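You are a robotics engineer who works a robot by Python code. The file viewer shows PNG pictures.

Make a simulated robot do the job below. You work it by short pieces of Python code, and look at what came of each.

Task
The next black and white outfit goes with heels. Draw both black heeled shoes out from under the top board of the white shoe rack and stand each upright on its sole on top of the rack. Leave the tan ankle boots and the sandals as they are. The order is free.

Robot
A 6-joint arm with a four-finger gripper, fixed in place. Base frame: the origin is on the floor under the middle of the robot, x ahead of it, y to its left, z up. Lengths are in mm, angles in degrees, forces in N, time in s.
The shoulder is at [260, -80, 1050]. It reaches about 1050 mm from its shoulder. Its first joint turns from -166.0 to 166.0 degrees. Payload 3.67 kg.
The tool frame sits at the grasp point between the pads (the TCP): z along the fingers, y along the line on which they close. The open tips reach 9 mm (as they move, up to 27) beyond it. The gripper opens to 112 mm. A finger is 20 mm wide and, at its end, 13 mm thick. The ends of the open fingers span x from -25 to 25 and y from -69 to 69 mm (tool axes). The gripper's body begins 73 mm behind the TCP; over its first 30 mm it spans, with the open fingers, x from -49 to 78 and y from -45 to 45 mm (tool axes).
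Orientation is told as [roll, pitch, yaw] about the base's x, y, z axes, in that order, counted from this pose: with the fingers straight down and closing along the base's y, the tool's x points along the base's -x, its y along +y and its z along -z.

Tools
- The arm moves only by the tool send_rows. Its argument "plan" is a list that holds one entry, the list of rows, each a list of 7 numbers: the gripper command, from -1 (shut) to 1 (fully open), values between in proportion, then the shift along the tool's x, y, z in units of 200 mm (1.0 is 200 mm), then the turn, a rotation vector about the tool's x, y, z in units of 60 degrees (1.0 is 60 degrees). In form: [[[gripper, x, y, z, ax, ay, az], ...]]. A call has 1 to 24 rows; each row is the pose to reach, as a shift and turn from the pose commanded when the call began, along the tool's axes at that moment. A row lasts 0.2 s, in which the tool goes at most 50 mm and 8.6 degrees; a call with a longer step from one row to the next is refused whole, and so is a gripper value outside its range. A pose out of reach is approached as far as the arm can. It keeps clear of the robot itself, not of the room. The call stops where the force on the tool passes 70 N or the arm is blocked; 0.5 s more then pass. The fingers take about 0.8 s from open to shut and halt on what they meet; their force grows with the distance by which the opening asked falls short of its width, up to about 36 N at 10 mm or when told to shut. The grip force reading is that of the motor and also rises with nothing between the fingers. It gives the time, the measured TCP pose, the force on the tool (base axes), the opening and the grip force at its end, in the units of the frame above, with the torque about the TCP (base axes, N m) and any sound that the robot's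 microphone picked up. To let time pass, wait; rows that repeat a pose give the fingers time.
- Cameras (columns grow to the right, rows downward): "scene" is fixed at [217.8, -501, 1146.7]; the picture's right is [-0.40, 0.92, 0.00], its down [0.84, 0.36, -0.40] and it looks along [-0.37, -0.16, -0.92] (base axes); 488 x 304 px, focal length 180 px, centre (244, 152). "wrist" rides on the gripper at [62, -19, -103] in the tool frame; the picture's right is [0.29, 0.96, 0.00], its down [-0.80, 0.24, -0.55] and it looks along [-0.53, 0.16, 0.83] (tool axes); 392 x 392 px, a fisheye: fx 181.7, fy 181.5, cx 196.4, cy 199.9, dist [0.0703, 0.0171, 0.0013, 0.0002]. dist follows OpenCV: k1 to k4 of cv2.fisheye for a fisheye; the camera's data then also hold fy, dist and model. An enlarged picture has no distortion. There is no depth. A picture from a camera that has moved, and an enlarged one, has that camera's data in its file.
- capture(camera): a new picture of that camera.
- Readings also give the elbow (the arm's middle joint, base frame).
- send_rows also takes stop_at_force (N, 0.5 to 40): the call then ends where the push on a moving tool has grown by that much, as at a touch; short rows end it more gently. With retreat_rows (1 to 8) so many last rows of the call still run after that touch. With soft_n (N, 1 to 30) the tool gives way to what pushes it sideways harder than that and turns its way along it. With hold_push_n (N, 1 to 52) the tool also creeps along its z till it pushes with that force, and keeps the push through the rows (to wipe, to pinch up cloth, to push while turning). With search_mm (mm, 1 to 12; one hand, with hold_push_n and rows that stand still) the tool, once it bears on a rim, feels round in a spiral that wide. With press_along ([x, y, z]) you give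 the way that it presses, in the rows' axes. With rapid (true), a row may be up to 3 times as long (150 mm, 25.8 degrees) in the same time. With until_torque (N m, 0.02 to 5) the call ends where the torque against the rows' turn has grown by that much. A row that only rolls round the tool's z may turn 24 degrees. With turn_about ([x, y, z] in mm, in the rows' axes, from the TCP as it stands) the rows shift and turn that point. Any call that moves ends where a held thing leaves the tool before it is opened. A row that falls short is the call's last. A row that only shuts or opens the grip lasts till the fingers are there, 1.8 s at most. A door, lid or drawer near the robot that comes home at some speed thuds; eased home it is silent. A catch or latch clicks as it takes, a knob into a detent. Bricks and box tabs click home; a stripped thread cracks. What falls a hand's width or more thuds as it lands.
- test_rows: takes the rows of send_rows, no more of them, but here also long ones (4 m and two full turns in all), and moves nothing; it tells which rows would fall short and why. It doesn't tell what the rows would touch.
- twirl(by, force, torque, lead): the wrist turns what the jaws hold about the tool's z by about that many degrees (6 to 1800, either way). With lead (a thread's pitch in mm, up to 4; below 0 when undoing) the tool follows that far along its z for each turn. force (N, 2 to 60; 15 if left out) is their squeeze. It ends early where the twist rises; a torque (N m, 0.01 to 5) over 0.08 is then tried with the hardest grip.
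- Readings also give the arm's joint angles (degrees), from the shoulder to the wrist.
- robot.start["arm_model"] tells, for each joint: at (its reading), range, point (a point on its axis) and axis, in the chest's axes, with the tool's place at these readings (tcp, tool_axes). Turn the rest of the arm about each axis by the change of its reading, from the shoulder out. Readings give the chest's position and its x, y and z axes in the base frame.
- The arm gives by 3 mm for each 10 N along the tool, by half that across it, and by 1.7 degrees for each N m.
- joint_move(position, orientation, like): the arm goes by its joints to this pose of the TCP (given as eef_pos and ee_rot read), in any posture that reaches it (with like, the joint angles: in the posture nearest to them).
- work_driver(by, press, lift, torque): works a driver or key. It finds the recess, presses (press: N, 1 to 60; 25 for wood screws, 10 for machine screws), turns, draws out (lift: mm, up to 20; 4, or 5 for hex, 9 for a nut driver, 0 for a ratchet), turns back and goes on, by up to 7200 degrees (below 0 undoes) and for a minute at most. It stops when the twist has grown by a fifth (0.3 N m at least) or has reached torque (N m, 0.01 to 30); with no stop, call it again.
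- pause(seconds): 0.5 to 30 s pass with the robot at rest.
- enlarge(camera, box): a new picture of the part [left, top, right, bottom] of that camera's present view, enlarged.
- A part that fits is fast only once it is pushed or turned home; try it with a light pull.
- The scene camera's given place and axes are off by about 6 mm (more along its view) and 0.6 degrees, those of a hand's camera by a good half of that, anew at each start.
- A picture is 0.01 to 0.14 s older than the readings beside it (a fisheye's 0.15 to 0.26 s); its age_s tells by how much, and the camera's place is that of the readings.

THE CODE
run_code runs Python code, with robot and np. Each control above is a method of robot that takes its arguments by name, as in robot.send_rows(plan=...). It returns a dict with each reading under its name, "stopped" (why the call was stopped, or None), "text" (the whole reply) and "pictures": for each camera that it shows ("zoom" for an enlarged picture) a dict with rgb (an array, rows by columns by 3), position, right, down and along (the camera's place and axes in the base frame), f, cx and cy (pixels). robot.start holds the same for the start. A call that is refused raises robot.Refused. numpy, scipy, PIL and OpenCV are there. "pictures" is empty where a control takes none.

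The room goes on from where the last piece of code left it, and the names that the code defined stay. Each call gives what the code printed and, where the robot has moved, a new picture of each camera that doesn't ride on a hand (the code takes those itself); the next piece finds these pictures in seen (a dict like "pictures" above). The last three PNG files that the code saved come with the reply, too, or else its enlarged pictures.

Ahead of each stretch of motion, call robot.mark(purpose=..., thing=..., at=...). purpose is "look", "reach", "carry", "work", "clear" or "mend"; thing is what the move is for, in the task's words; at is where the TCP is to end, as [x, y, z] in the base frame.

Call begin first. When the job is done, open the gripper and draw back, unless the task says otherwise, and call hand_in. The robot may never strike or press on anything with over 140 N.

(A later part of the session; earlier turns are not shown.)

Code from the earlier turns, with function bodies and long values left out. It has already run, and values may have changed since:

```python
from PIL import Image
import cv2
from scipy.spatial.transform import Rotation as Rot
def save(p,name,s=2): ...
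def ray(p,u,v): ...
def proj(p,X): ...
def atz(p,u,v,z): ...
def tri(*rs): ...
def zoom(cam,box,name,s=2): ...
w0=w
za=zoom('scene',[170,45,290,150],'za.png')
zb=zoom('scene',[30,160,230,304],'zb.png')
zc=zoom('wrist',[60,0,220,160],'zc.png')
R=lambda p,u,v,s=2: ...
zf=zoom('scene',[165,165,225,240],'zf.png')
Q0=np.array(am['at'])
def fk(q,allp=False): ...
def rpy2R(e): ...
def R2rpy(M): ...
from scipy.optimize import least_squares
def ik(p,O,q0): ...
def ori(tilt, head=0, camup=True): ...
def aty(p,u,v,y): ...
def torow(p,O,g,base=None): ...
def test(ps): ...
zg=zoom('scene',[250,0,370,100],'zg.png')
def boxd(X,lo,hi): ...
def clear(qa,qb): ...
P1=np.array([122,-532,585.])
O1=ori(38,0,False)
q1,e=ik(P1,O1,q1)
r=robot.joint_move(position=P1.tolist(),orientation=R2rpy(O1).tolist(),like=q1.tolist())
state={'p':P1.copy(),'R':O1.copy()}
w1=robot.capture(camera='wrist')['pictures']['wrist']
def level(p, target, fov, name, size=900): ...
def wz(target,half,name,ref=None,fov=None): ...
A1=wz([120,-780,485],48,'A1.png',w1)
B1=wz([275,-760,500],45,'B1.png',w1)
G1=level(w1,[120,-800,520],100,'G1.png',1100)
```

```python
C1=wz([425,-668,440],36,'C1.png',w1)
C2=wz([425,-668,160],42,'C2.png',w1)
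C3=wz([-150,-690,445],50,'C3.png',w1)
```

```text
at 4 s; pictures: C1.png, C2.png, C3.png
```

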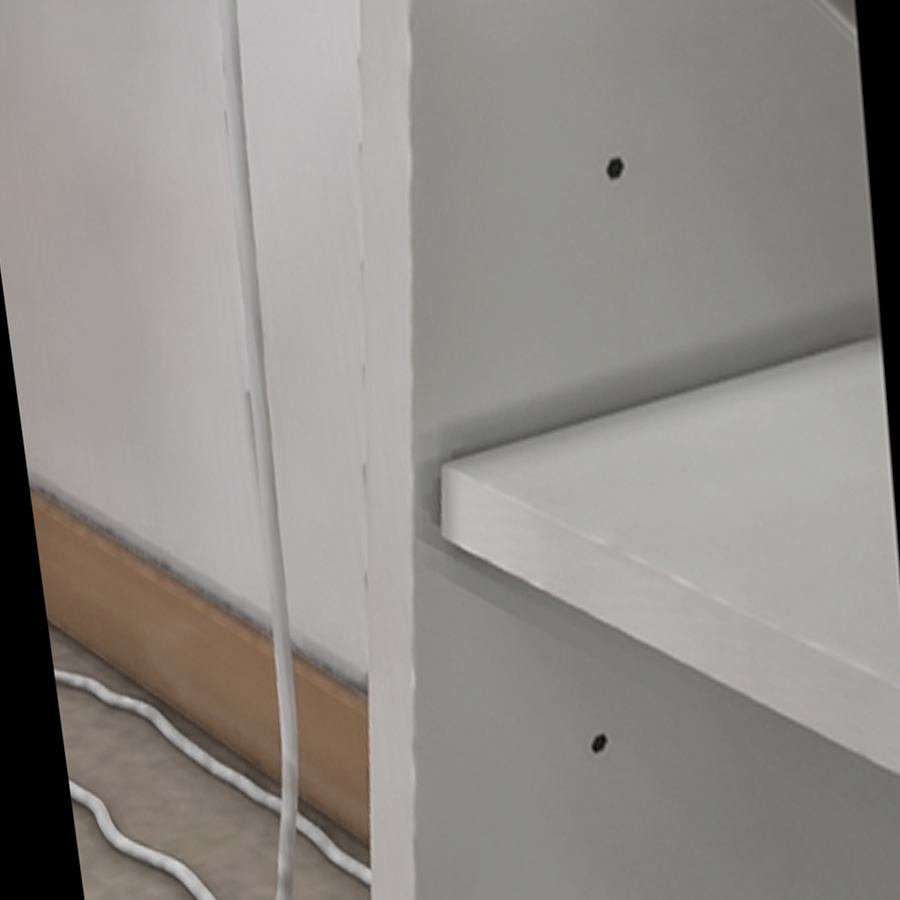

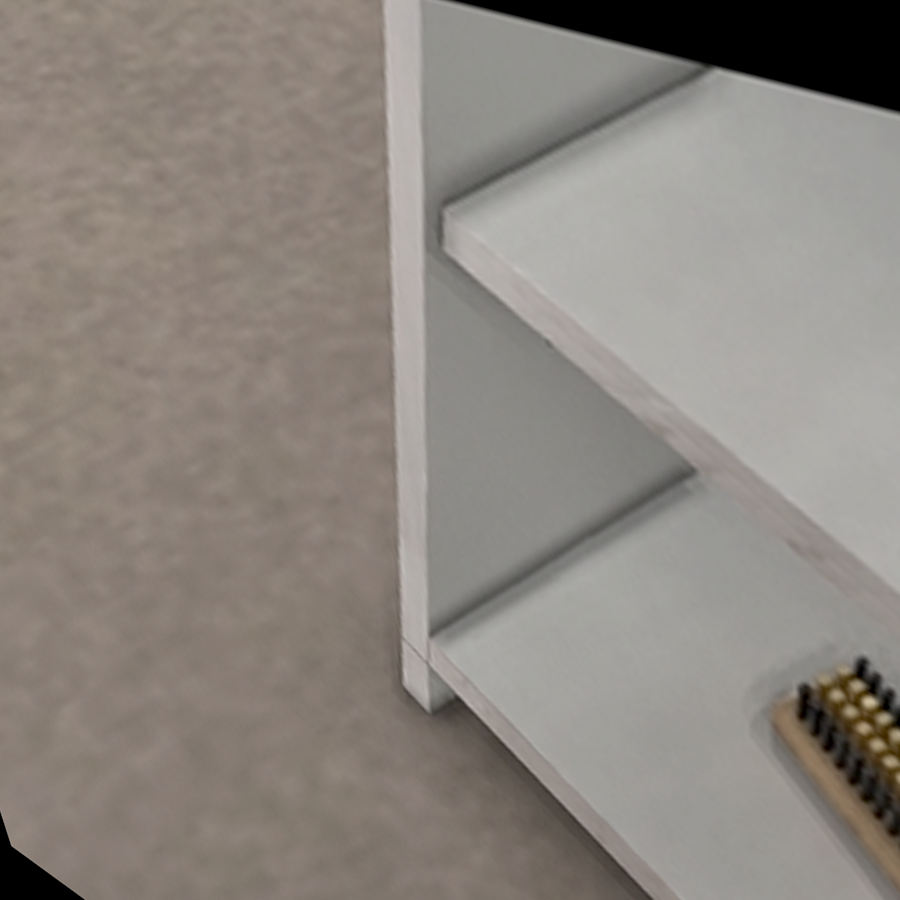

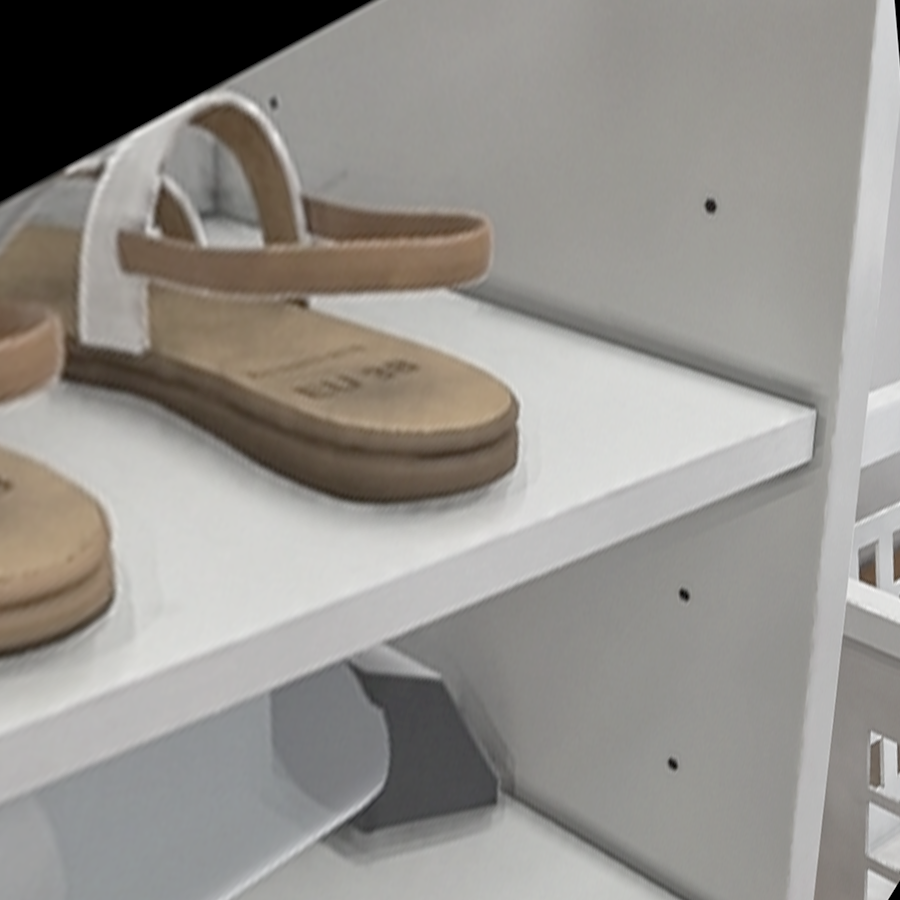

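```python
C4=wz([60,-665,610],40,'C4.png',w1)
zh=zoom('scene',[130,235,220,304],'zh.png')
```

```text
at 4 s; pictures: C4.png, zh.png
```

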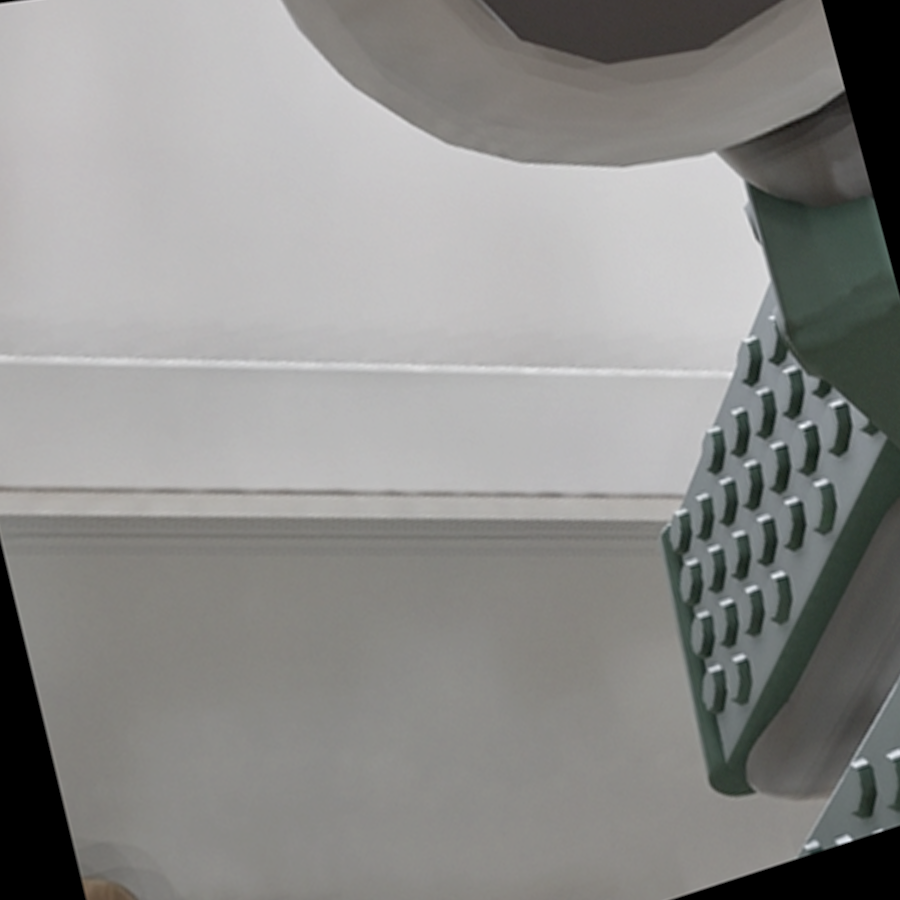

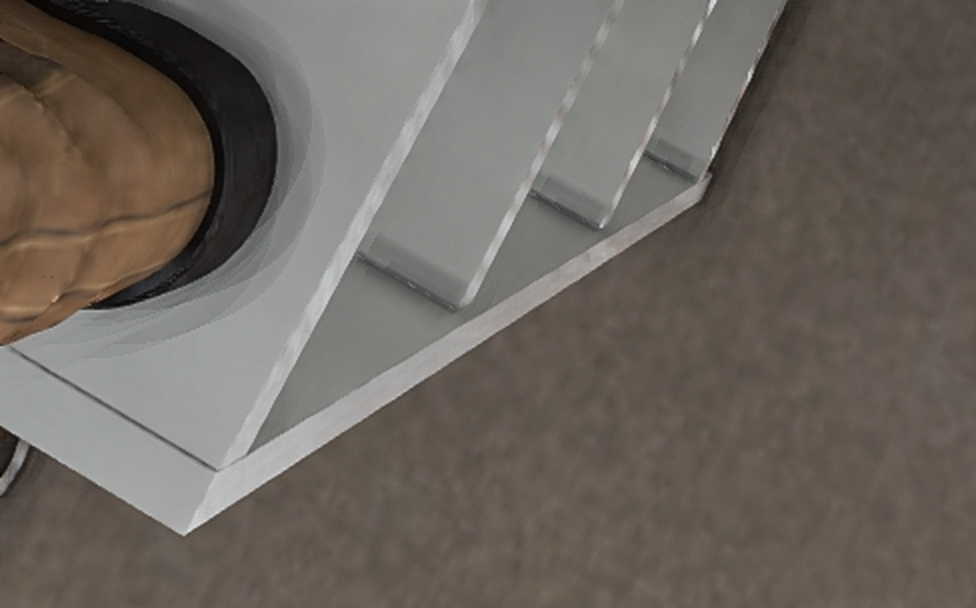

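```python
names='xl xr t yf rec yb zt z1 z2 z3 yaw'.split()
g0=np.array([-275,425,16,-665,5,-980,622,436,250,70,0.])
def tool_of(p):
    # tool pose from the nominal wrist-camera pose
    Rc=np.c_[p['right'],p['down'],p['along']]; return Rc
RW0=np.c_[w0['right'],w0['down'],w0['along']];RW1=np.c_[w1['right'],w1['down'],w1['along']]
obs=[('s',R(za,647,198),'xl-t,yf,zt'),('s',R(za,639,214),'xl,yf,zt'),('s',R(za,238,64),'xl-t,yb,zt'),('s',R(za,617,383),'xl,yf-rec,z1'),('s',R(za,607,499),'xl,yf-rec,z2'),('s',R(za,607,580),'xl,yf,z3'),
('s',R(zh,185,535),'xr+t,yf,zt'),('s',R(zh,217,470),'xr,yf,zt'),('s',R(zh,458,309),'xr,yf-rec,z1'),('s',R(zh,600,229),'xr,yf-rec,z2'),('s',R(zh,697,181),'xr,yf,z3'),('s',R(zb,120,322),'xr+t,yb,zt'),
(RW0,R(zc,554,152),'xl-t,yf,zt'),(RW0,R(zc,553,196),'xl,yf,zt'),(RW0,R(zc,621,331),'xl,yf-rec,z1'),(RW0,R(zc,654,380),'xl,yf-rec,z2'),(RW0,R(zc,668,407),'xl,yf,z3'),
(RW1,ray(C1,443,463),'xr,yf-rec,z1'),(RW1,ray(C1,442,538),'xr,yf-rec,z1-t'),(RW1,ray(C2,443,211),'xr,yf-rec,z2'),(RW1,ray(C2,430,638),'xr,yf,z3'),(RW1,ray(C2,431,713),'xr,yf,0'),(RW1,ray(C2,403,685),'xr+t,yf,0'),
(RW1,ray(C3,815,410),'xl,yf-rec,z1'),(RW1,ray(C3,812,460),'xl,yf-rec,z1-t'),
(RW1,ray(C4,0,357),'f0,yf,zt'),(RW1,ray(C4,700,374),'f1,yf,zt'),(RW1,ray(C4,0,487),'f2,yf,zt-t'),(RW1,ray(C4,650,496),'f3,yf,zt-t'),
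('s',R(za,331,401),'f4,f5,zt'),(RW0,R(zc,407,525),'f4,f5,zt')]
f0=[120,30,120,30,-66,-781]
def corr(c,od,e):
    o,d=od
    if isinstance(c,str): return o+e[0:3],Rot.from_rotvec(e[3:6],degrees=True).apply(d)
    return o+c@e[6:9],Rot.from_rotvec(c@e[9:12],degrees=True).apply(d)
def res(x,show=False):
    g=dict(zip(names,x[:11]));e=x[11:23];g.update({f'f{i}':v for i,v in enumerate(x[23:])});out=[]
    for c,od,ex in obs:
        X=np.array(eval(ex,{},g),float);c0=np.array([75,-665,0]);X=c0+Rot.from_euler('z',g['yaw'],degrees=True).apply(X-c0)
        o,d=corr(c,od,e);v=X-o;r_=np.degrees(np.cross(d,v/np.linalg.norm(v)));out+=list(r_/0.1)
        if show: print(ex,np.linalg.norm(r_).round(2),end='; ')
    return np.r_[out,e[:3]/5,e[3:6]/0.5,e[6:9]/2.5,e[9:12]/0.3]
sol=least_squares(res,np.r_[g0,np.zeros(12),f0]);res(sol.x,True)
sd=np.sqrt(np.diag(np.linalg.inv(sol.jac.T@sol.jac)))
print();print({n:(round(float(v),1),round(float(s),1)) for n,v,s in zip(names,sol.x,sd)});E=sol.x[11:23];print(E.round(2))
```

```text
xl-t,yf,zt 0.02; xl,yf,zt 0.06; xl-t,yb,zt 0.06; xl,yf-rec,z1 0.05; xl,yf-rec,z2 0.09; xl,yf,z3 0.03; xr+t,yf,zt 0.05; xr,yf,zt 0.05; xr,yf-rec,z1 0.05; xr,yf-rec,z2 0.01; xr,yf,z3 0.03; xr+t,yb,zt 0.05; xl-t,yf,zt 0.06; xl,yf,zt 0.07; xl,yf-rec,z1 0.26; xl,yf-rec,z2 0.24; xl,yf,z3 0.3; xr,yf-rec,z1 0.04; xr,yf-rec,z1-t 0.02; xr,yf-rec,z2 0.04; xr,yf,z3 0.06; xr,yf,0 0.01; xr+t,yf,0 0.07; xl,yf-rec,z1 0.03; xl,yf-rec,z1-t 0.03; f0,yf,zt 0.02; f1,yf,zt 0.08; f2,yf,zt-t 0.07; f3,yf,zt-t 0.02; f4,f5,zt 0.06; f4,f5,zt 0.03; 
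{'xl': (-278.0, 1.5), 'xr': (438.5, 2.2), 't': (15.6, 0.3), 'yf': (-669.2, 1.2), 'rec': (5.7, 0.7), 'yb': (-987.7, 1.9), 'zt': (618.9, 1.6), 'z1': (427.1, 1.6), 'z2': (234.0, 1.8), 'z3': (46.0, 2.3), 'yaw': (-0.0, 0.2)}
[ 1.41 -1.04  5.02  0.29 -0.4   0.24 -1.22 -1.67 -0.    0.07  0.32 -0.28]
at 4 s; pictures: none, as the robot has not moved
```

```python
def fix(p,c):
    # corrected copy of a picture; c is 's' or the wrist camera's axes at that time
    q=dict(p)
    if isinstance(c,str): dp,rr=E[0:3],Rot.from_rotvec(E[3:6],degrees=True)
    else: dp,rr=c@E[6:9],Rot.from_rotvec(c@E[9:12],degrees=True)
    q['position']=np.array(p['position'])+dp
    for k in('right','down','along'): q[k]=rr.apply(np.array(p[k],float))
    return q
A1c=fix(A1,RW1);B1c=fix(B1,RW1);zfc=fix(zf,'s')
print('tip',tri(ray(A1c,385,845),R(zfc,607,170)))
print('scene A',[atz(zfc,u/2,v/2,437).round() for u,v in [(588,87),(608,125),(612,155),(603,176),(537,187)]])
print('scene B',[atz(zfc,u/2,v/2,429).round() for u,v in [(410,418),(422,460),(405,495),(360,514)]])
print('scene B',[atz(zfc,u/2,v/2,467).round() for u,v in [(410,418),(422,460),(405,495),(360,514)]])
for n,u,v,z in [('tip bottom',390,865,433),('tip top',385,833,441),('L sole',248,705,432),('R sole',631,715,432),('L',253,690,435),('R',625,700,435)]:
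    print(n,atz(A1c,u,v,z).round())
for y in (-760,-775,-790): print('throat',y,aty(A1c,450,574,y).round(),aty(A1c,325,541,y-15).round(),aty(A1c,592,550,y-15).round())
for y in (-930,-945): print('heel top',aty(A1c,520,187,y).round(),'seat',aty(A1c,512,342,y).round(),aty(A1c,415,260,y+25).round(),aty(A1c,596,260,y+25).round())
print('B heel bottom',[atz(B1c,u,v,427).round() for u,v in [(245,820),(270,834),(320,838),(370,828),(396,808)]])
print('B toe',[atz(B1c,u,v,429).round() for u,v in [(600,640),(700,625),(750,598)]])
for y in (-700,-715):print('B back',[aty(B1c,u,v,y).round() for u,v in [(240,680),(235,560),(255,415)]])
```

```text
tip (array([ 128.5, -690.3,  436.6]), [1.5, 1.5])
scene A [array([  96., -718.,  437.]), array([ 110., -700.,  437.]), array([ 122., -691.,  437.]), array([ 133., -690.,  437.]), array([ 151., -717.,  437.])]
scene B [array([ 269., -721.,  429.]), array([ 283., -707.,  429.]), array([ 299., -706.,  429.]), array([ 314., -721.,  429.])]
scene B [array([ 267., -710.,  467.]), array([ 280., -696.,  467.]), array([ 295., -695.,  467.]), array([ 309., -709.,  467.])]
tip bottom [ 126. -690.  433.]
tip top [ 127. -688.  441.]
L sole [ 162. -756.  432.]
R sole [  80. -756.  432.]
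L [ 161. -757.  435.]
R [  81. -757.  435.]
throat -760 [ 119. -760.  462.] [ 147. -775.  463.] [  88. -775.  462.]
throat -775 [ 120. -775.  456.] [ 149. -790.  457.] [  88. -790.  456.]
throat -790 [ 120. -790.  450.] [ 151. -805.  452.] [  87. -805.  451.]
heel top [ 107. -930.  518.] seat [ 108. -930.  470.] [ 136. -905.  500.] [  85. -905.  501.]
heel top [ 107. -945.  515.] seat [ 109. -945.  467.] [ 137. -920.  497.] [  84. -920.  498.]
B heel bottom [array([ 298., -711.,  427.]), array([ 290., -708.,  427.]), array([ 280., -711.,  427.]), array([ 273., -720.,  427.]), array([ 273., -730.,  427.])]
B toe [array([ 271., -838.,  429.]), array([ 252., -860.,  429.]), array([ 247., -887.,  429.])]
B back [array([ 291., -700.,  463.]), array([ 291., -700.,  487.]), array([ 286., -700.,  516.])]
B back [array([ 301., -715.,  456.]), array([ 301., -715.,  481.]), array([ 295., -715.,  512.])]
at 4 s; pictures: none, as the robot has not moved
```

```python
from scipy.interpolate import PchipInterpolator
def atx(p,u,v,x):
    o,d=ray(p,u,v); return o+d*(x-o[0])/d[0]
zgc=fix(zg,'s')
print('box on top side, tool z:',[(858.2-atx(zgc,u/2,v/2,-54.4)[2]).round() for u,v in [(412,345),(520,375),(580,232),(455,205),(470,120),(630,165),(570,75)]])
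def W(x,y,z,tilt,head): return np.array([x,y,z,tilt,head],float)
def pose(wp): return wp[:3].copy(),ori(wp[3],wp[4],False)
def path(wps,vmax=40,amax=7,ramp=(2,2)):
    wps=np.array(wps,float)
    d=np.r_[0,np.cumsum([max(np.linalg.norm((b-a)[:3])/vmax,np.linalg.norm((b-a)[3:5])/amax,1e-3) for a,b in zip(wps,wps[1:])])]
    f=PchipInterpolator(d,wps); ss=np.linspace(0,d[-1],600);X=f(ss);dX=np.diff(X,axis=0)
    L=np.r_[0,np.cumsum(np.maximum(np.maximum(np.linalg.norm(dX[:,:3],axis=1)/vmax,np.linalg.norm(dX[:,3:5],axis=1)/amax),1e-9))]
    n=1
    while True:
        v=np.array([min(1,(i+1)/(ramp[0]+1),(n-i)/(ramp[1]+1)) for i in range(n)])
        if v.sum()>=L[-1]: break
        n+=1
    return f(np.interp(np.cumsum(v)/v.sum()*L[-1],L,ss))
def rows_of(P,g):
    g=np.broadcast_to(g,len(P))
    return [[float(x) for x in torow(*pose(wp),gi)] for wp,gi in zip(P,g)]
def go(P,g,**k):
    global cur
    r=robot.send_rows(plan=[rows_of(P,g)],**k);print(r['text'])
    if r['stopped']: state['p']=np.array(r['eef_pos']);state['R']=rpy2R(r['ee_rot'])
    else: state['p'],state['R']=pose(P[-1]);cur=P[-1].copy()
    return r
def look():
    p=robot.capture(camera='wrist')['pictures']['wrist'];return p,np.c_[p['right'],p['down'],p['along']]
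cur=W(122,-532,585,38,0)
planA=[W(128,-660,470,22,-4),W(120,-772,461,22,-4),W(120,-772,470,22,-4),W(124,-680,476,22,-2),W(90,-590,485,23,16),W(15,-525,510,24,38),W(-10,-525,620,24,38),W(-30,-545,690,24,35),W(-50,-670,685,22,12),W(-55,-768,655,22,0)]
q=q1
for wp in planA:
    q,e=ik(*pose(wp),q);p,O,pts=fk(q,True);h=np.radians(wp[4])
    print(wp,q,'wrist',pts[5].round(),'elbow',pts[3].round(),'heel',(wp[:2]+158*np.array([np.sin(h),-np.cos(h)])).round())
test([pose(wp) for wp in planA])
```

```text
box on top side, tool z: [np.float64(-84.0), np.float64(-84.0), np.float64(-123.0), np.float64(-122.0), np.float64(-140.0), np.float64(-139.0), np.float64(-153.0)]
[ 128. -660.  470.   22.   -4.] [ 97.5 100.2   0.   92.2  -3.3 -80.4  -0.8] wrist [ 143. -441.  559.] elbow [ 206. -488.  936.] heel [ 117. -818.]
[ 120. -772.  461.   22.   -4.] [ 96.7 102.4   0.   72.3  -2.8 -62.7   0.3] wrist [ 135. -553.  549.] elbow [ 213. -484.  920.] heel [ 109. -930.]
[ 120. -772.  470.   22.   -4.] [ 96.7 101.    0.   74.1  -2.8 -63.2   0.3] wrist [ 135. -554.  559.] elbow [ 212. -487.  930.] heel [ 109. -930.]
[ 124. -680.  476.   22.   -2.] [ 98.8  99.1   0.   90.7  -6.5 -77.8  -1.2] wrist [ 132. -461.  565.] elbow [ 197. -488.  943.] heel [ 118. -838.]
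[  90. -590.  485.   23.   16.] [119.7  96.7   0.  102.5 -41.8 -80.9 -13.8] wrist [  30. -380.  577.] elbow [  54. -443.  961.] heel [ 134. -742.]
[  15. -525.  510.   24.   38.] [143.7  92.    0.   97.6 -87.4 -66.1 -10.6] wrist [-118. -355.  606.] elbow [ -80. -331.  995.] heel [ 112. -650.]
[ -10. -525.  620.   24.   38.] [146.   77.6   0.  109.1 -91.  -65.7  -7.3] wrist [-143. -354.  716.] elbow [ -90. -317. 1102.] heel [  87. -650.]
[ -30. -545.  690.   24.   35.] [145.2  68.8   0.  113.5 -89.1 -66.   -2.5] wrist [-154. -368.  786.] elbow [ -77. -315. 1166.] heel [  61. -674.]
[ -50. -670.  685.   22.   12.] [128.7  71.3   0.  107.7 -51.  -67.4   0.8] wrist [ -96. -456.  774.] elbow [ 1.000e+00 -4.040e+02  1.148e+03] heel [ -17. -825.]
[ -55. -768.  655.   22.    0.] [117.9  77.7   0.   92.5 -30.3 -59.4   5.3] wrist [ -55. -549.  743.] elbow [  62. -455. 1101.] heel [ -55. -926.]
every row is in reach
at 4 s; pictures: scene
```

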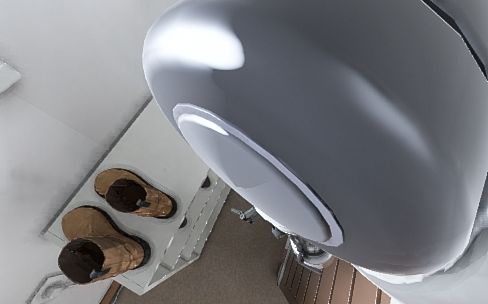

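```python
robot.mark(purpose='reach',thing='first black heeled shoe',at=[120,-772,461])
P=path([cur,W(125,-590,505,28,-2),W(127,-665,470,22,-4)])
print(len(P));r=go(P,1)
w2,RW2=look()
A2=fix(wz([120,-760,455],62,'A2.png',w2),RW2)
G2=fix(level(w2,[150,-800,470],100,'G2.png',1100),RW2)
B2=fix(wz([280,-760,475],55,'B2.png',w2),RW2)
```

```text
7
clock: 5.6
eef_pos: [127.7, -664.6, 469.4]
ee_rot: [0.5, -68.1, -94.4]
force: [-0.4, -0.9, 0.5]
torque: [0.0, 0.0, 0.01]
opening: 111.9
grip_force: 0.0
joint angles: [97.6, 100.1, 0.0, 91.6, -3.4, -79.9, -0.5]
elbow: [205.4, -486.6, 938.6]
joints allow a turn about the tool's z of: [170.0, -170.0]
chest position: [261.0, -3.1, 1049.0]
chest axes: [[1.0, 0.0, -0.0009], [0.0, 1.0, 0.0021], [0.0009, -0.0021, 1.0]]
at 6 s; pictures: scene, A2.png, G2.png, B2.png
```

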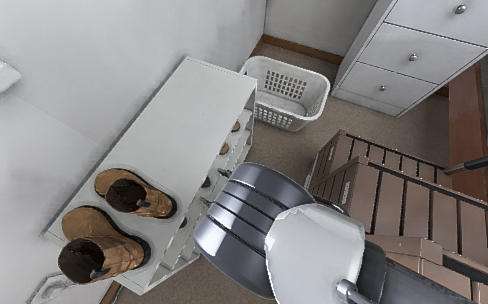

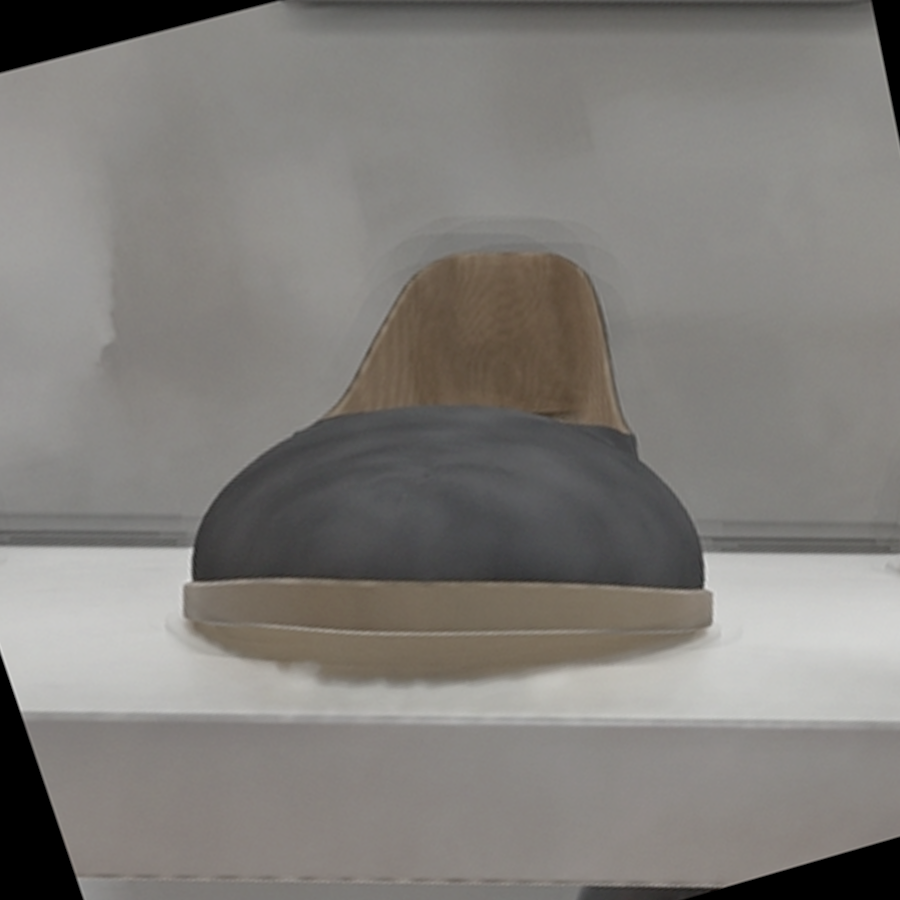

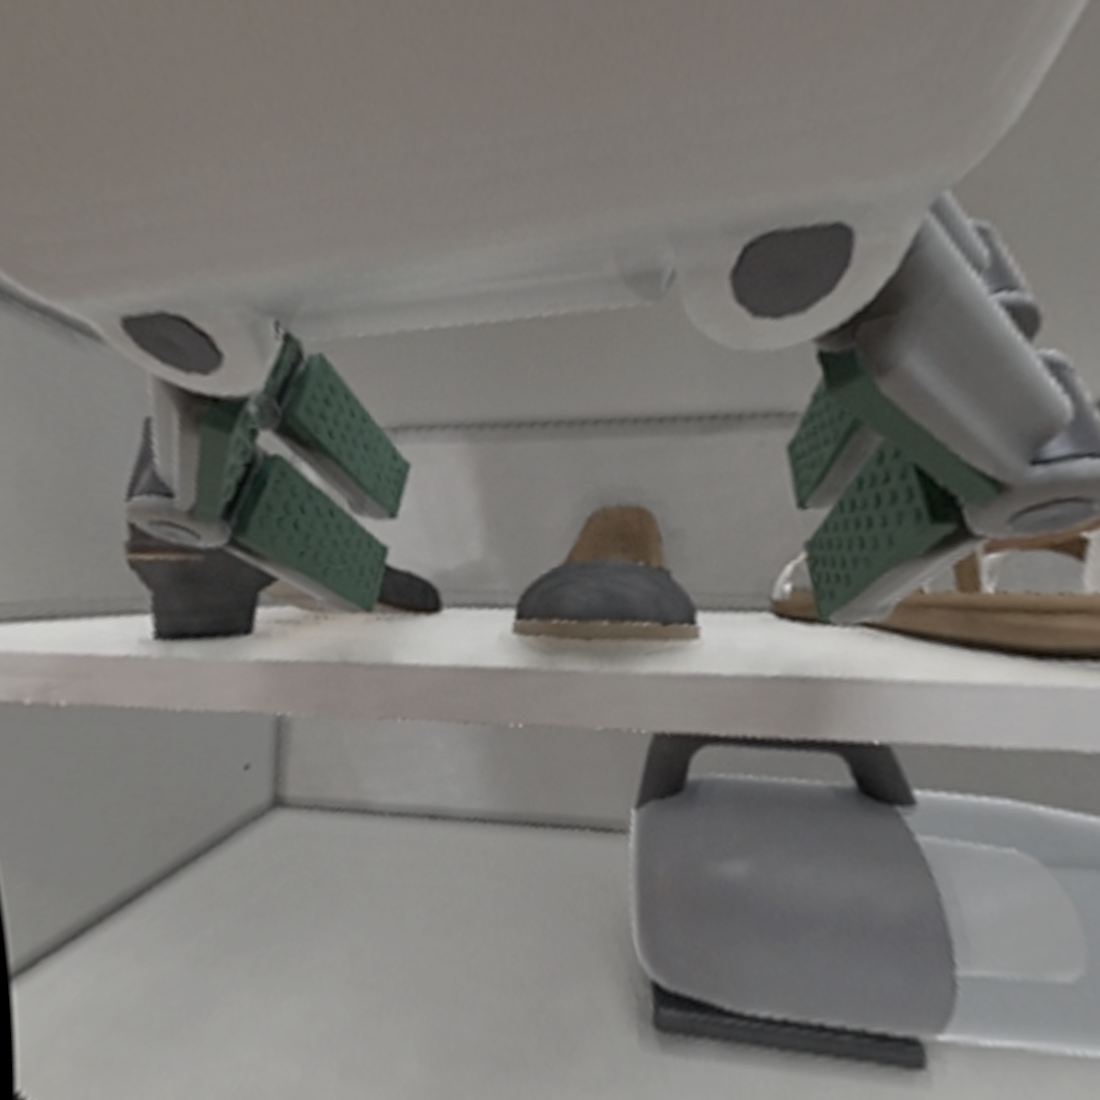

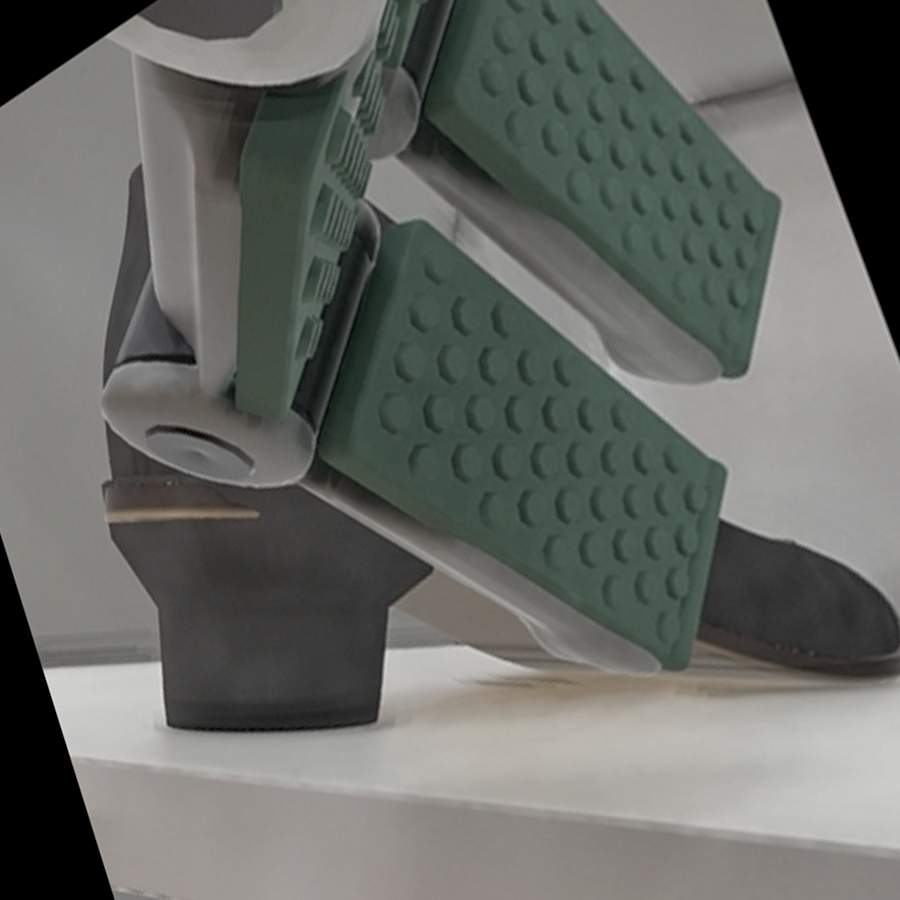

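```python
print('cam',A2['position'])
print('shelf edge',[aty(A2,u,v,-675).round(1) for u,v in [(30,712),(890,723),(80,876),(720,886)]])
print('L sole top',tri(ray(A2,184,585),ray(A1c,249,698)))
print('R sole top',tri(ray(A2,713,592),ray(A1c,629,707)))
print('heel top',tri(ray(A2,510,252),ray(A1c,518,187)))
print('R throat',tri(ray(A2,636,436),ray(A1c,592,550)))
print('tip top',tri(ray(A2,360,578),ray(A1c,385,833)))
for y in(-745,-760,-775):print(y,[aty(A2,u,v,y).round(1) for u,v in [(184,585),(184,617),(713,592),(713,625),(193,550),(704,560),(450,405)]])
# fingers in the tool frame
Rt=rpy2R(r['ee_rot']);pt=np.array(r['eef_pos'])
def intool(p,u,v,y):
    o,d=ray(p,u,v);o=Rt.T@(o-pt);d=Rt.T@d;return (o+d*(y-o[1])/d[1]).round(1)
print([intool(B2,u,v,56) for u,v in [(688,668),(727,468),(420,222),(345,470),(747,376),(782,198)]])
print([intool(G2,u,v,-56) for u,v in [(820,615),(806,548),(797,505),(787,447)]])
print('B heel',[atz(B2,u,v,427).round() for u,v in [(168,726),(270,731),(378,720)]])
print('B welt end',tri(ray(B2,260,514),ray(B1c,337,708)))
print('B welt L',tri(ray(B2,104,485),ray(B1c,189,645)))
print('B heel front R',tri(ray(B2,432,570),ray(B1c,438,683)), tri(ray(B2,388,607),ray(B1c,404,724)),tri(ray(B2,378,720),ray(B1c,396,808)))
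print('B toe',tri(ray(G2,441,607),ray(B1c,751,590)))
```

```text
cam [ 116.20374661 -545.17844908  447.84605261]
shelf edge [array([ 158.9, -675. ,  425.3]), array([  75.4, -675. ,  424.9]), array([ 153.8, -675. ,  409.5]), array([  91.8, -675. ,  409.1])]
L sole top (array([ 162.7, -761.2,  431.1]), [0.2, 0.2])
R sole top (array([  78.5, -760. ,  431.1]), [1.6, 1.6])
heel top (array([ 105.9, -936.1,  516.4]), [1.4, 1.4])
R throat (array([  86.9, -788.1,  456.9]), [1.1, 1.1])
tip top (array([ 127.8, -694.1,  437.2]), [0.5, 0.5])
-745 [array([ 159. , -745. ,  432.4]), array([ 158.9, -745. ,  427.6]), array([  79.7, -745. ,  431.9]), array([  79.7, -745. ,  426.9]), array([ 157.7, -745. ,  437.6]), array([  81. , -745. ,  436.6]), array([ 119.1, -745. ,  459.7])]
-760 [array([ 162.2, -760. ,  431.2]), array([ 162.1, -760. ,  426. ]), array([  76.9, -760. ,  430.7]), array([  76.9, -760. ,  425.4]), array([ 160.8, -760. ,  436.8]), array([  78.4, -760. ,  435.8]), array([ 119.4, -760. ,  460.5])]
-775 [array([ 165.4, -775. ,  430. ]), array([ 165.4, -775. ,  424.5]), array([  74.2, -775. ,  429.5]), array([  74.2, -775. ,  423.8]), array([ 163.9, -775. ,  436.1]), array([  75.7, -775. ,  435. ]), array([ 119.6, -775. ,  461.4])]
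[array([26.4, 56. , 12.2]), array([ 6.2, 56. , 11.9]), array([  7.9,  56. , -35.1]), array([ 28.6,  56. , -35. ]), array([-4. , 56. , 12.1]), array([-24.9,  56. ,  11.9])]
[array([ 29.5, -56. ,  -0.8]), array([ 13.3, -56. ,   0.2]), array([  1.4, -56. ,   1. ]), array([-15.8, -56. ,   0.8])]
B heel [array([ 288., -702.,  427.]), array([ 271., -706.,  427.]), array([ 271., -730.,  427.])]
B welt end (array([ 272.3, -704.9,  458.6]), [0.4, 0.4])
B welt L (array([ 307.6, -705.9,  464.6]), [1.0, 1.0])
B heel front R (array([ 269.8, -742.8,  450.8]), [0.4, 0.4]) (array([ 272.7, -734.1,  444.5]), [0.2, 0.2]) (array([ 273.2, -732.1,  426.4]), [0.6, 0.6])
B toe (array([ 246. , -888. ,  431.3]), [0.8, 0.8])
at 6 s; pictures: none, as the robot has not moved
```

```python
P=path([cur,W(124,-725,463,22,-4),W(120.3,-776,459.3,22,-4)],vmax=30)
print(len(P));r=go(P,1)
if not r['stopped'] and np.linalg.norm(r['force'])<4:
    r=go(np.array([cur]),-1)
w3,RW3=look()
G3=fix(level(w3,[115,-850,460],100,'G3.png',1100),RW3)
```

```text
6
clock: 7.1
eef_pos: [120.1, -776.8, 459.2]
ee_rot: [0.5, -68.1, -94.4]
force: [-0.2, 0.0, 1.2]
torque: [-0.03, 0.02, -0.02]
opening: 111.9
grip_force: 0.0
joint angles: [96.6, 102.7, 0.0, 71.3, -2.8, -62.1, 0.5]
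elbow: [211.7, -481.5, 917.2]
joints allow a turn about the tool's z of: [170.0, -170.0]
chest position: [261.0, -3.3, 1049.0]
chest axes: [[1.0, 0.0, -0.0009], [0.0, 1.0, 0.0022], [0.0009, -0.0022, 1.0]]
clock: 8.5
eef_pos: [121.1, -776.2, 460.6]
ee_rot: [-0.2, -68.0, -93.9]
force: [1.0, 0.9, 4.9]
mean force: [-0.11, 0.47, 2.82]
torque: [0.02, -0.02, -0.02]
opening: 79.4
grip_force: 35.5
joint angles: [96.5, 102.4, 0.0, 71.6, -2.4, -62.1, 0.2]
elbow: [212.6, -482.5, 920.8]
joints allow a turn about the tool's z of: [170.0, -170.0]
chest position: [261.0, -3.1, 1049.0]
chest axes: [[1.0, 0.0, -0.0009], [0.0, 1.0, 0.002], [0.0009, -0.002, 1.0]]
at 9 s; pictures: scene, G3.png
```

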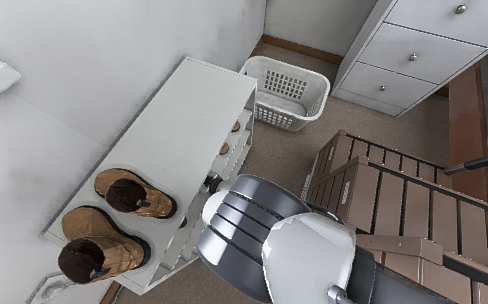

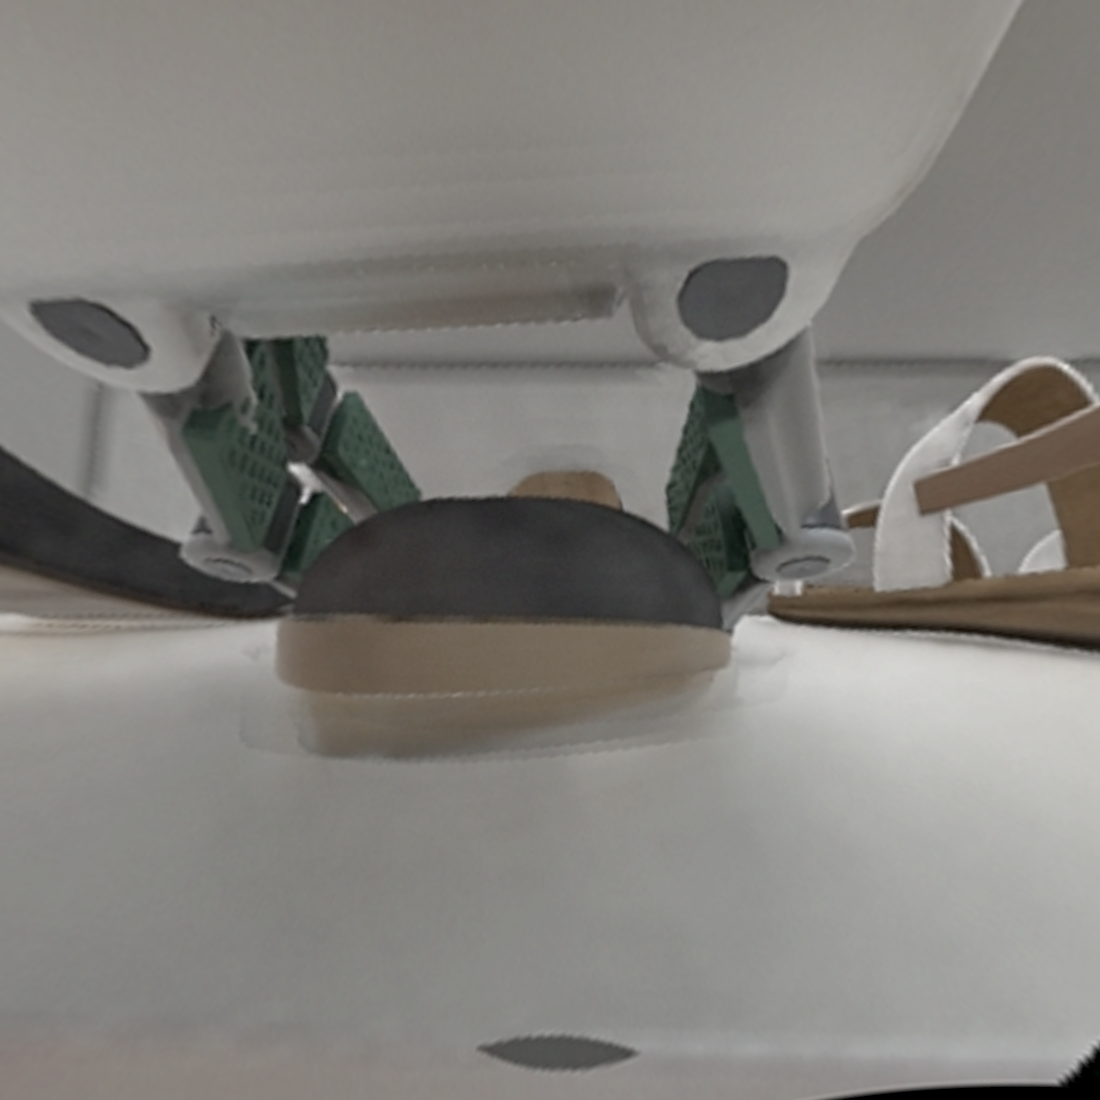

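```python
robot.mark(purpose='carry',thing='first black heeled shoe',at=[-55,-770,653])
P=path([cur,W(120.6,-771,471,22,-4),W(123,-735,477,22,-4),W(124,-705,479,22,-3)],vmax=22)
print(len(P));r=go(P,-1)
w4,RW4=look()
Image.fromarray(np.hstack([w3['rgb'],w4['rgb']])[::-1,::-1]).resize((1568,784),Image.LANCZOS).save('cmp.png')
```

```text
6
clock: 10.2
eef_pos: [123.1, -704.8, 477.4]
ee_rot: [0.4, -67.6, -93.7]
force: [0.2, 0.2, -2.3]
torque: [0.14, 0.02, 0.01]
opening: 79.4
grip_force: 35.6
joint angles: [97.6, 98.5, 0.0, 87.6, -4.2, -74.0, -0.3]
elbow: [207.6, -489.4, 948.5]
joints allow a turn about the tool's z of: [170.0, -170.0]
chest position: [261.0, -3.4, 1049.0]
chest axes: [[1.0, 0.0, -0.0009], [0.0, 1.0, 0.0022], [0.0009, -0.0022, 1.0]]
at 10 s; pictures: scene, cmp.png
```

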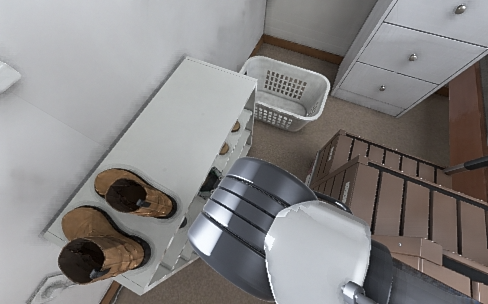

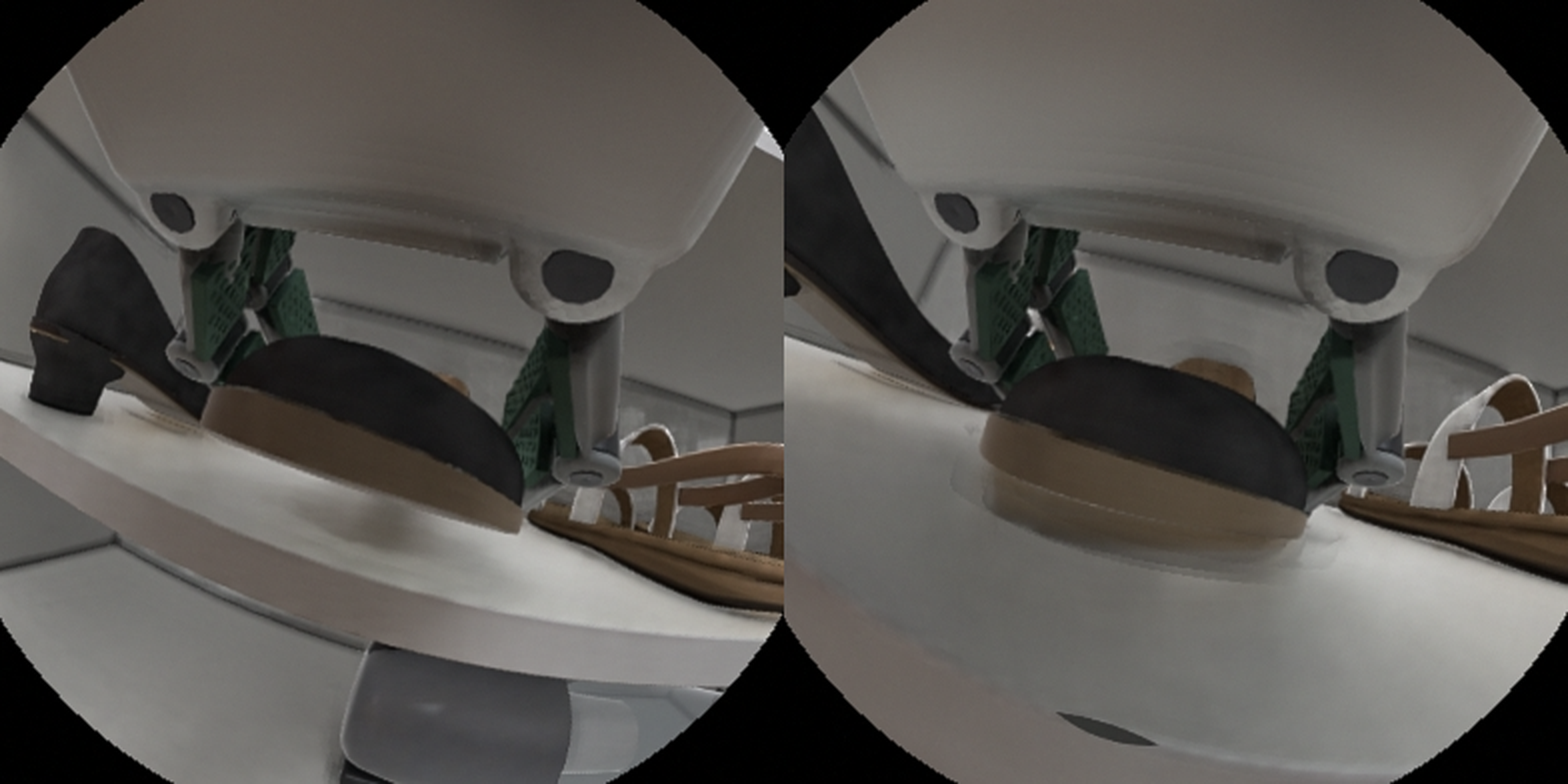

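```python
rr=robot.pause(seconds=0.8);print(rr['text'])
w5,RW5=look()
Image.fromarray(np.hstack([w4['rgb'],w5['rgb']])[::-1,::-1]).resize((1568,784),Image.LANCZOS).save('cmp.png')
def shift(a,b,box):
    g=lambda p: cv2.cvtColor(p['rgb'],cv2.COLOR_RGB2GRAY).astype(np.float32)[box[1]:box[3],box[0]:box[2]]
    M=np.eye(2,3,dtype=np.float32)
    cc,M=cv2.findTransformECC(g(a),g(b),M,cv2.MOTION_TRANSLATION);return M[:,2].round(2),round(cc,3)
toe=[170,160,275,205]
print(shift(w4,w5,toe))
A5=fix(wz([120,-800,450],70,'A5.png',w5),RW5)
```

```text
clock: 11.0
eef_pos: [123.6, -704.6, 477.1]
ee_rot: [-0.3, -68.1, -92.5]
force: [0.4, 0.9, -3.1]
mean force: [-0.1, -0.13, -2.2]
torque: [0.15, 0.01, -0.04]
opening: 79.4
grip_force: 35.6
joint angles: [97.8, 98.7, 0.0, 87.5, -4.8, -74.4, -0.6]
elbow: [205.3, -490.6, 948.5]
chest position: [261.0, -3.3, 1049.0]
chest axes: [[1.0, 0.0, -0.0009], [0.0, 1.0, 0.0022], [0.0009, -0.0022, 1.0]]
(array([-2.04,  0.68], dtype=float32), 0.992)
at 11 s; pictures: scene, cmp.png, A5.png
```

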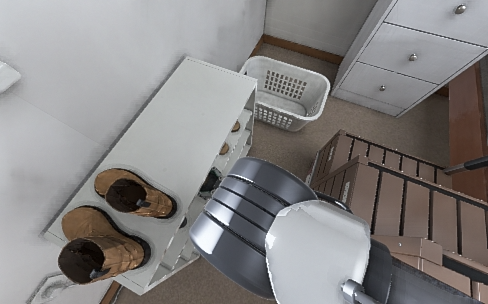

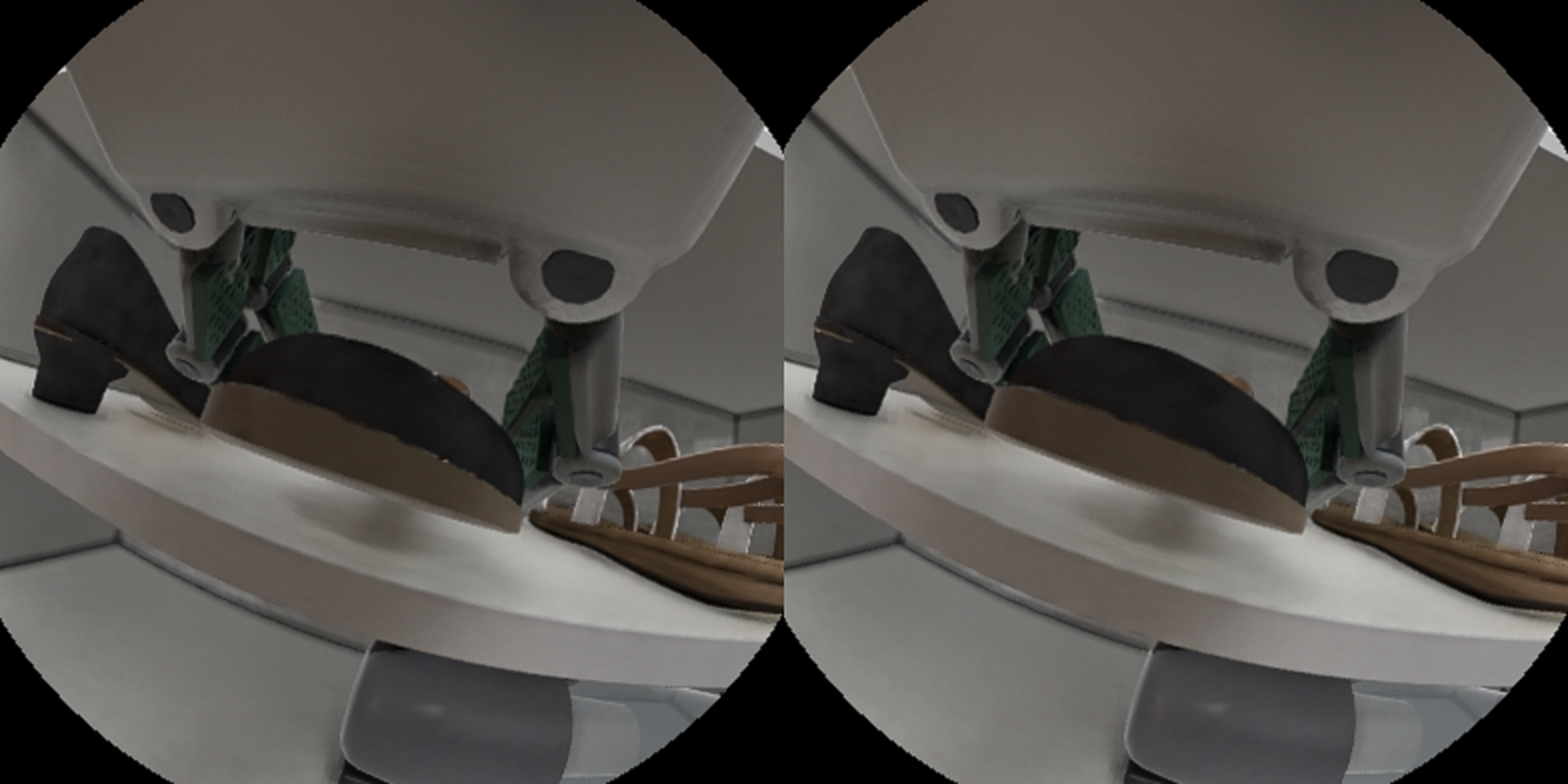

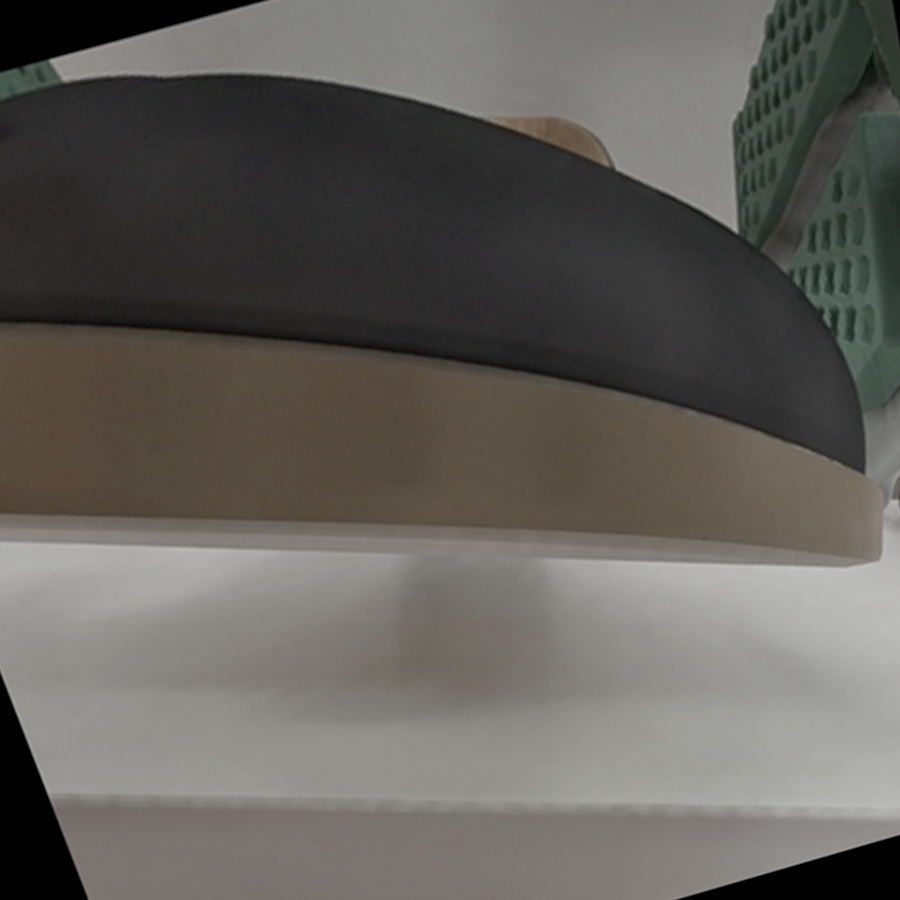

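```python
OBS={'top':([-294,-988,603],[454,-669,619]),'shelf':([-278,-988,409],[438,-675,426]),'boots':([200,-960,619],[440,-690,860]),'sandals':([-230,-950,426],[30,-690,510]),'B':([240,-940,426],[325,-695,520]),'body1':([-125,-255,0],[125,255,627]),'body2':([125,-258,0],[400,255,865])}
def shoepts(c,h,back,front,wid,hts):
    pass
SA=np.array([[127,-689,430],[127,-689,442],[162,-765,425],[79,-765,425],[120,-765,462],[150,-830,440],[85,-830,440],[90,-890,418],[125,-890,418],[108,-925,418],[107,-940,455],[107,-940,510],[80,-910,500],[136,-910,500],[80,-910,455],[136,-910,455]],float)
pA,OA=pose(W(120.3,-776,460,22,-4));SAt=(SA-pA)@OA
HP2=np.array([[a,b,c] for a in(-25,25) for b in(-62,62) for c in (21,-35)]+[[a,b,c] for a in(-49,35) for b in(-45,45) for c in (-73,-150)]+[[78,-19,-93],[92,-19,-116]]+[[a,b,c] for a,b in((50,0),(-50,0),(0,50),(0,-50)) for c in(-190,-236,-285)],float)
def check(P,S,skip=()):
    for nm,pts in (('shoe',S),('hand',HP2)):
        if pts is None: continue
        out={}
        for k,(lo,hi) in OBS.items():
            if k in skip: continue
            d=[boxd(pose(wp)[0]+pts@pose(wp)[1].T,lo,hi).min() for wp in P];out[k]=(int(min(d)),int(np.argmin(d)))
        print(nm,out)
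P=path([cur,W(118,-645,490,22,5),W(80,-572,500,22,20),W(15,-515,525,22,38),W(-12,-510,620,22,39),W(-35,-528,700,22,35),W(-75,-660,705,21,13),W(-90,-765,680,19,0)],vmax=42,amax=6.5,ramp=(3,3))
print(len(P));print(P.round());check(P,SAt)
if len(P)<=24: print(robot.test_rows(plan=[rows_of(P,-1)])['text'])
```

```text
21
[[ 124. -695.  481.   22.   -2.]
 [ 122. -676.  485.   22.    1.]
 [ 118. -646.  490.   22.    5.]
 [ 106. -612.  494.   22.   11.]
 [  89. -584.  498.   22.   17.]
 [  70. -560.  503.   22.   23.]
 [  51. -541.  508.   22.   29.]
 [  29. -522.  516.   22.   36.]
 [   6. -513.  544.   22.   38.]
 [  -3. -511.  582.   22.   39.]
 [ -12. -510.  621.   22.   39.]
 [ -21. -514.  660.   22.   38.]
 [ -32. -524.  697.   22.   36.]
 [ -48. -556.  703.   22.   30.]
 [ -59. -592.  704.   22.   24.]
 [ -69. -630.  705.   21.   17.]
 [ -77. -670.  705.   21.   12.]
 [ -83. -708.  698.   20.    7.]
 [ -87. -737.  690.   20.    3.]
 [ -89. -756.  683.   19.    1.]
 [ -90. -765.  680.   19.   -0.]]
shoe {'top': (24, 20), 'shelf': (12, 0), 'boots': (92, 6), 'sandals': (52, 0), 'B': (75, 0), 'body1': (186, 10), 'body2': (236, 6)}
hand {'top': (24, 20), 'shelf': (23, 0), 'boots': (83, 0), 'sandals': (30, 2), 'B': (54, 0), 'body1': (23, 7), 'body2': (87, 3)}
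every row is in reach
at 11 s; pictures: scene
```

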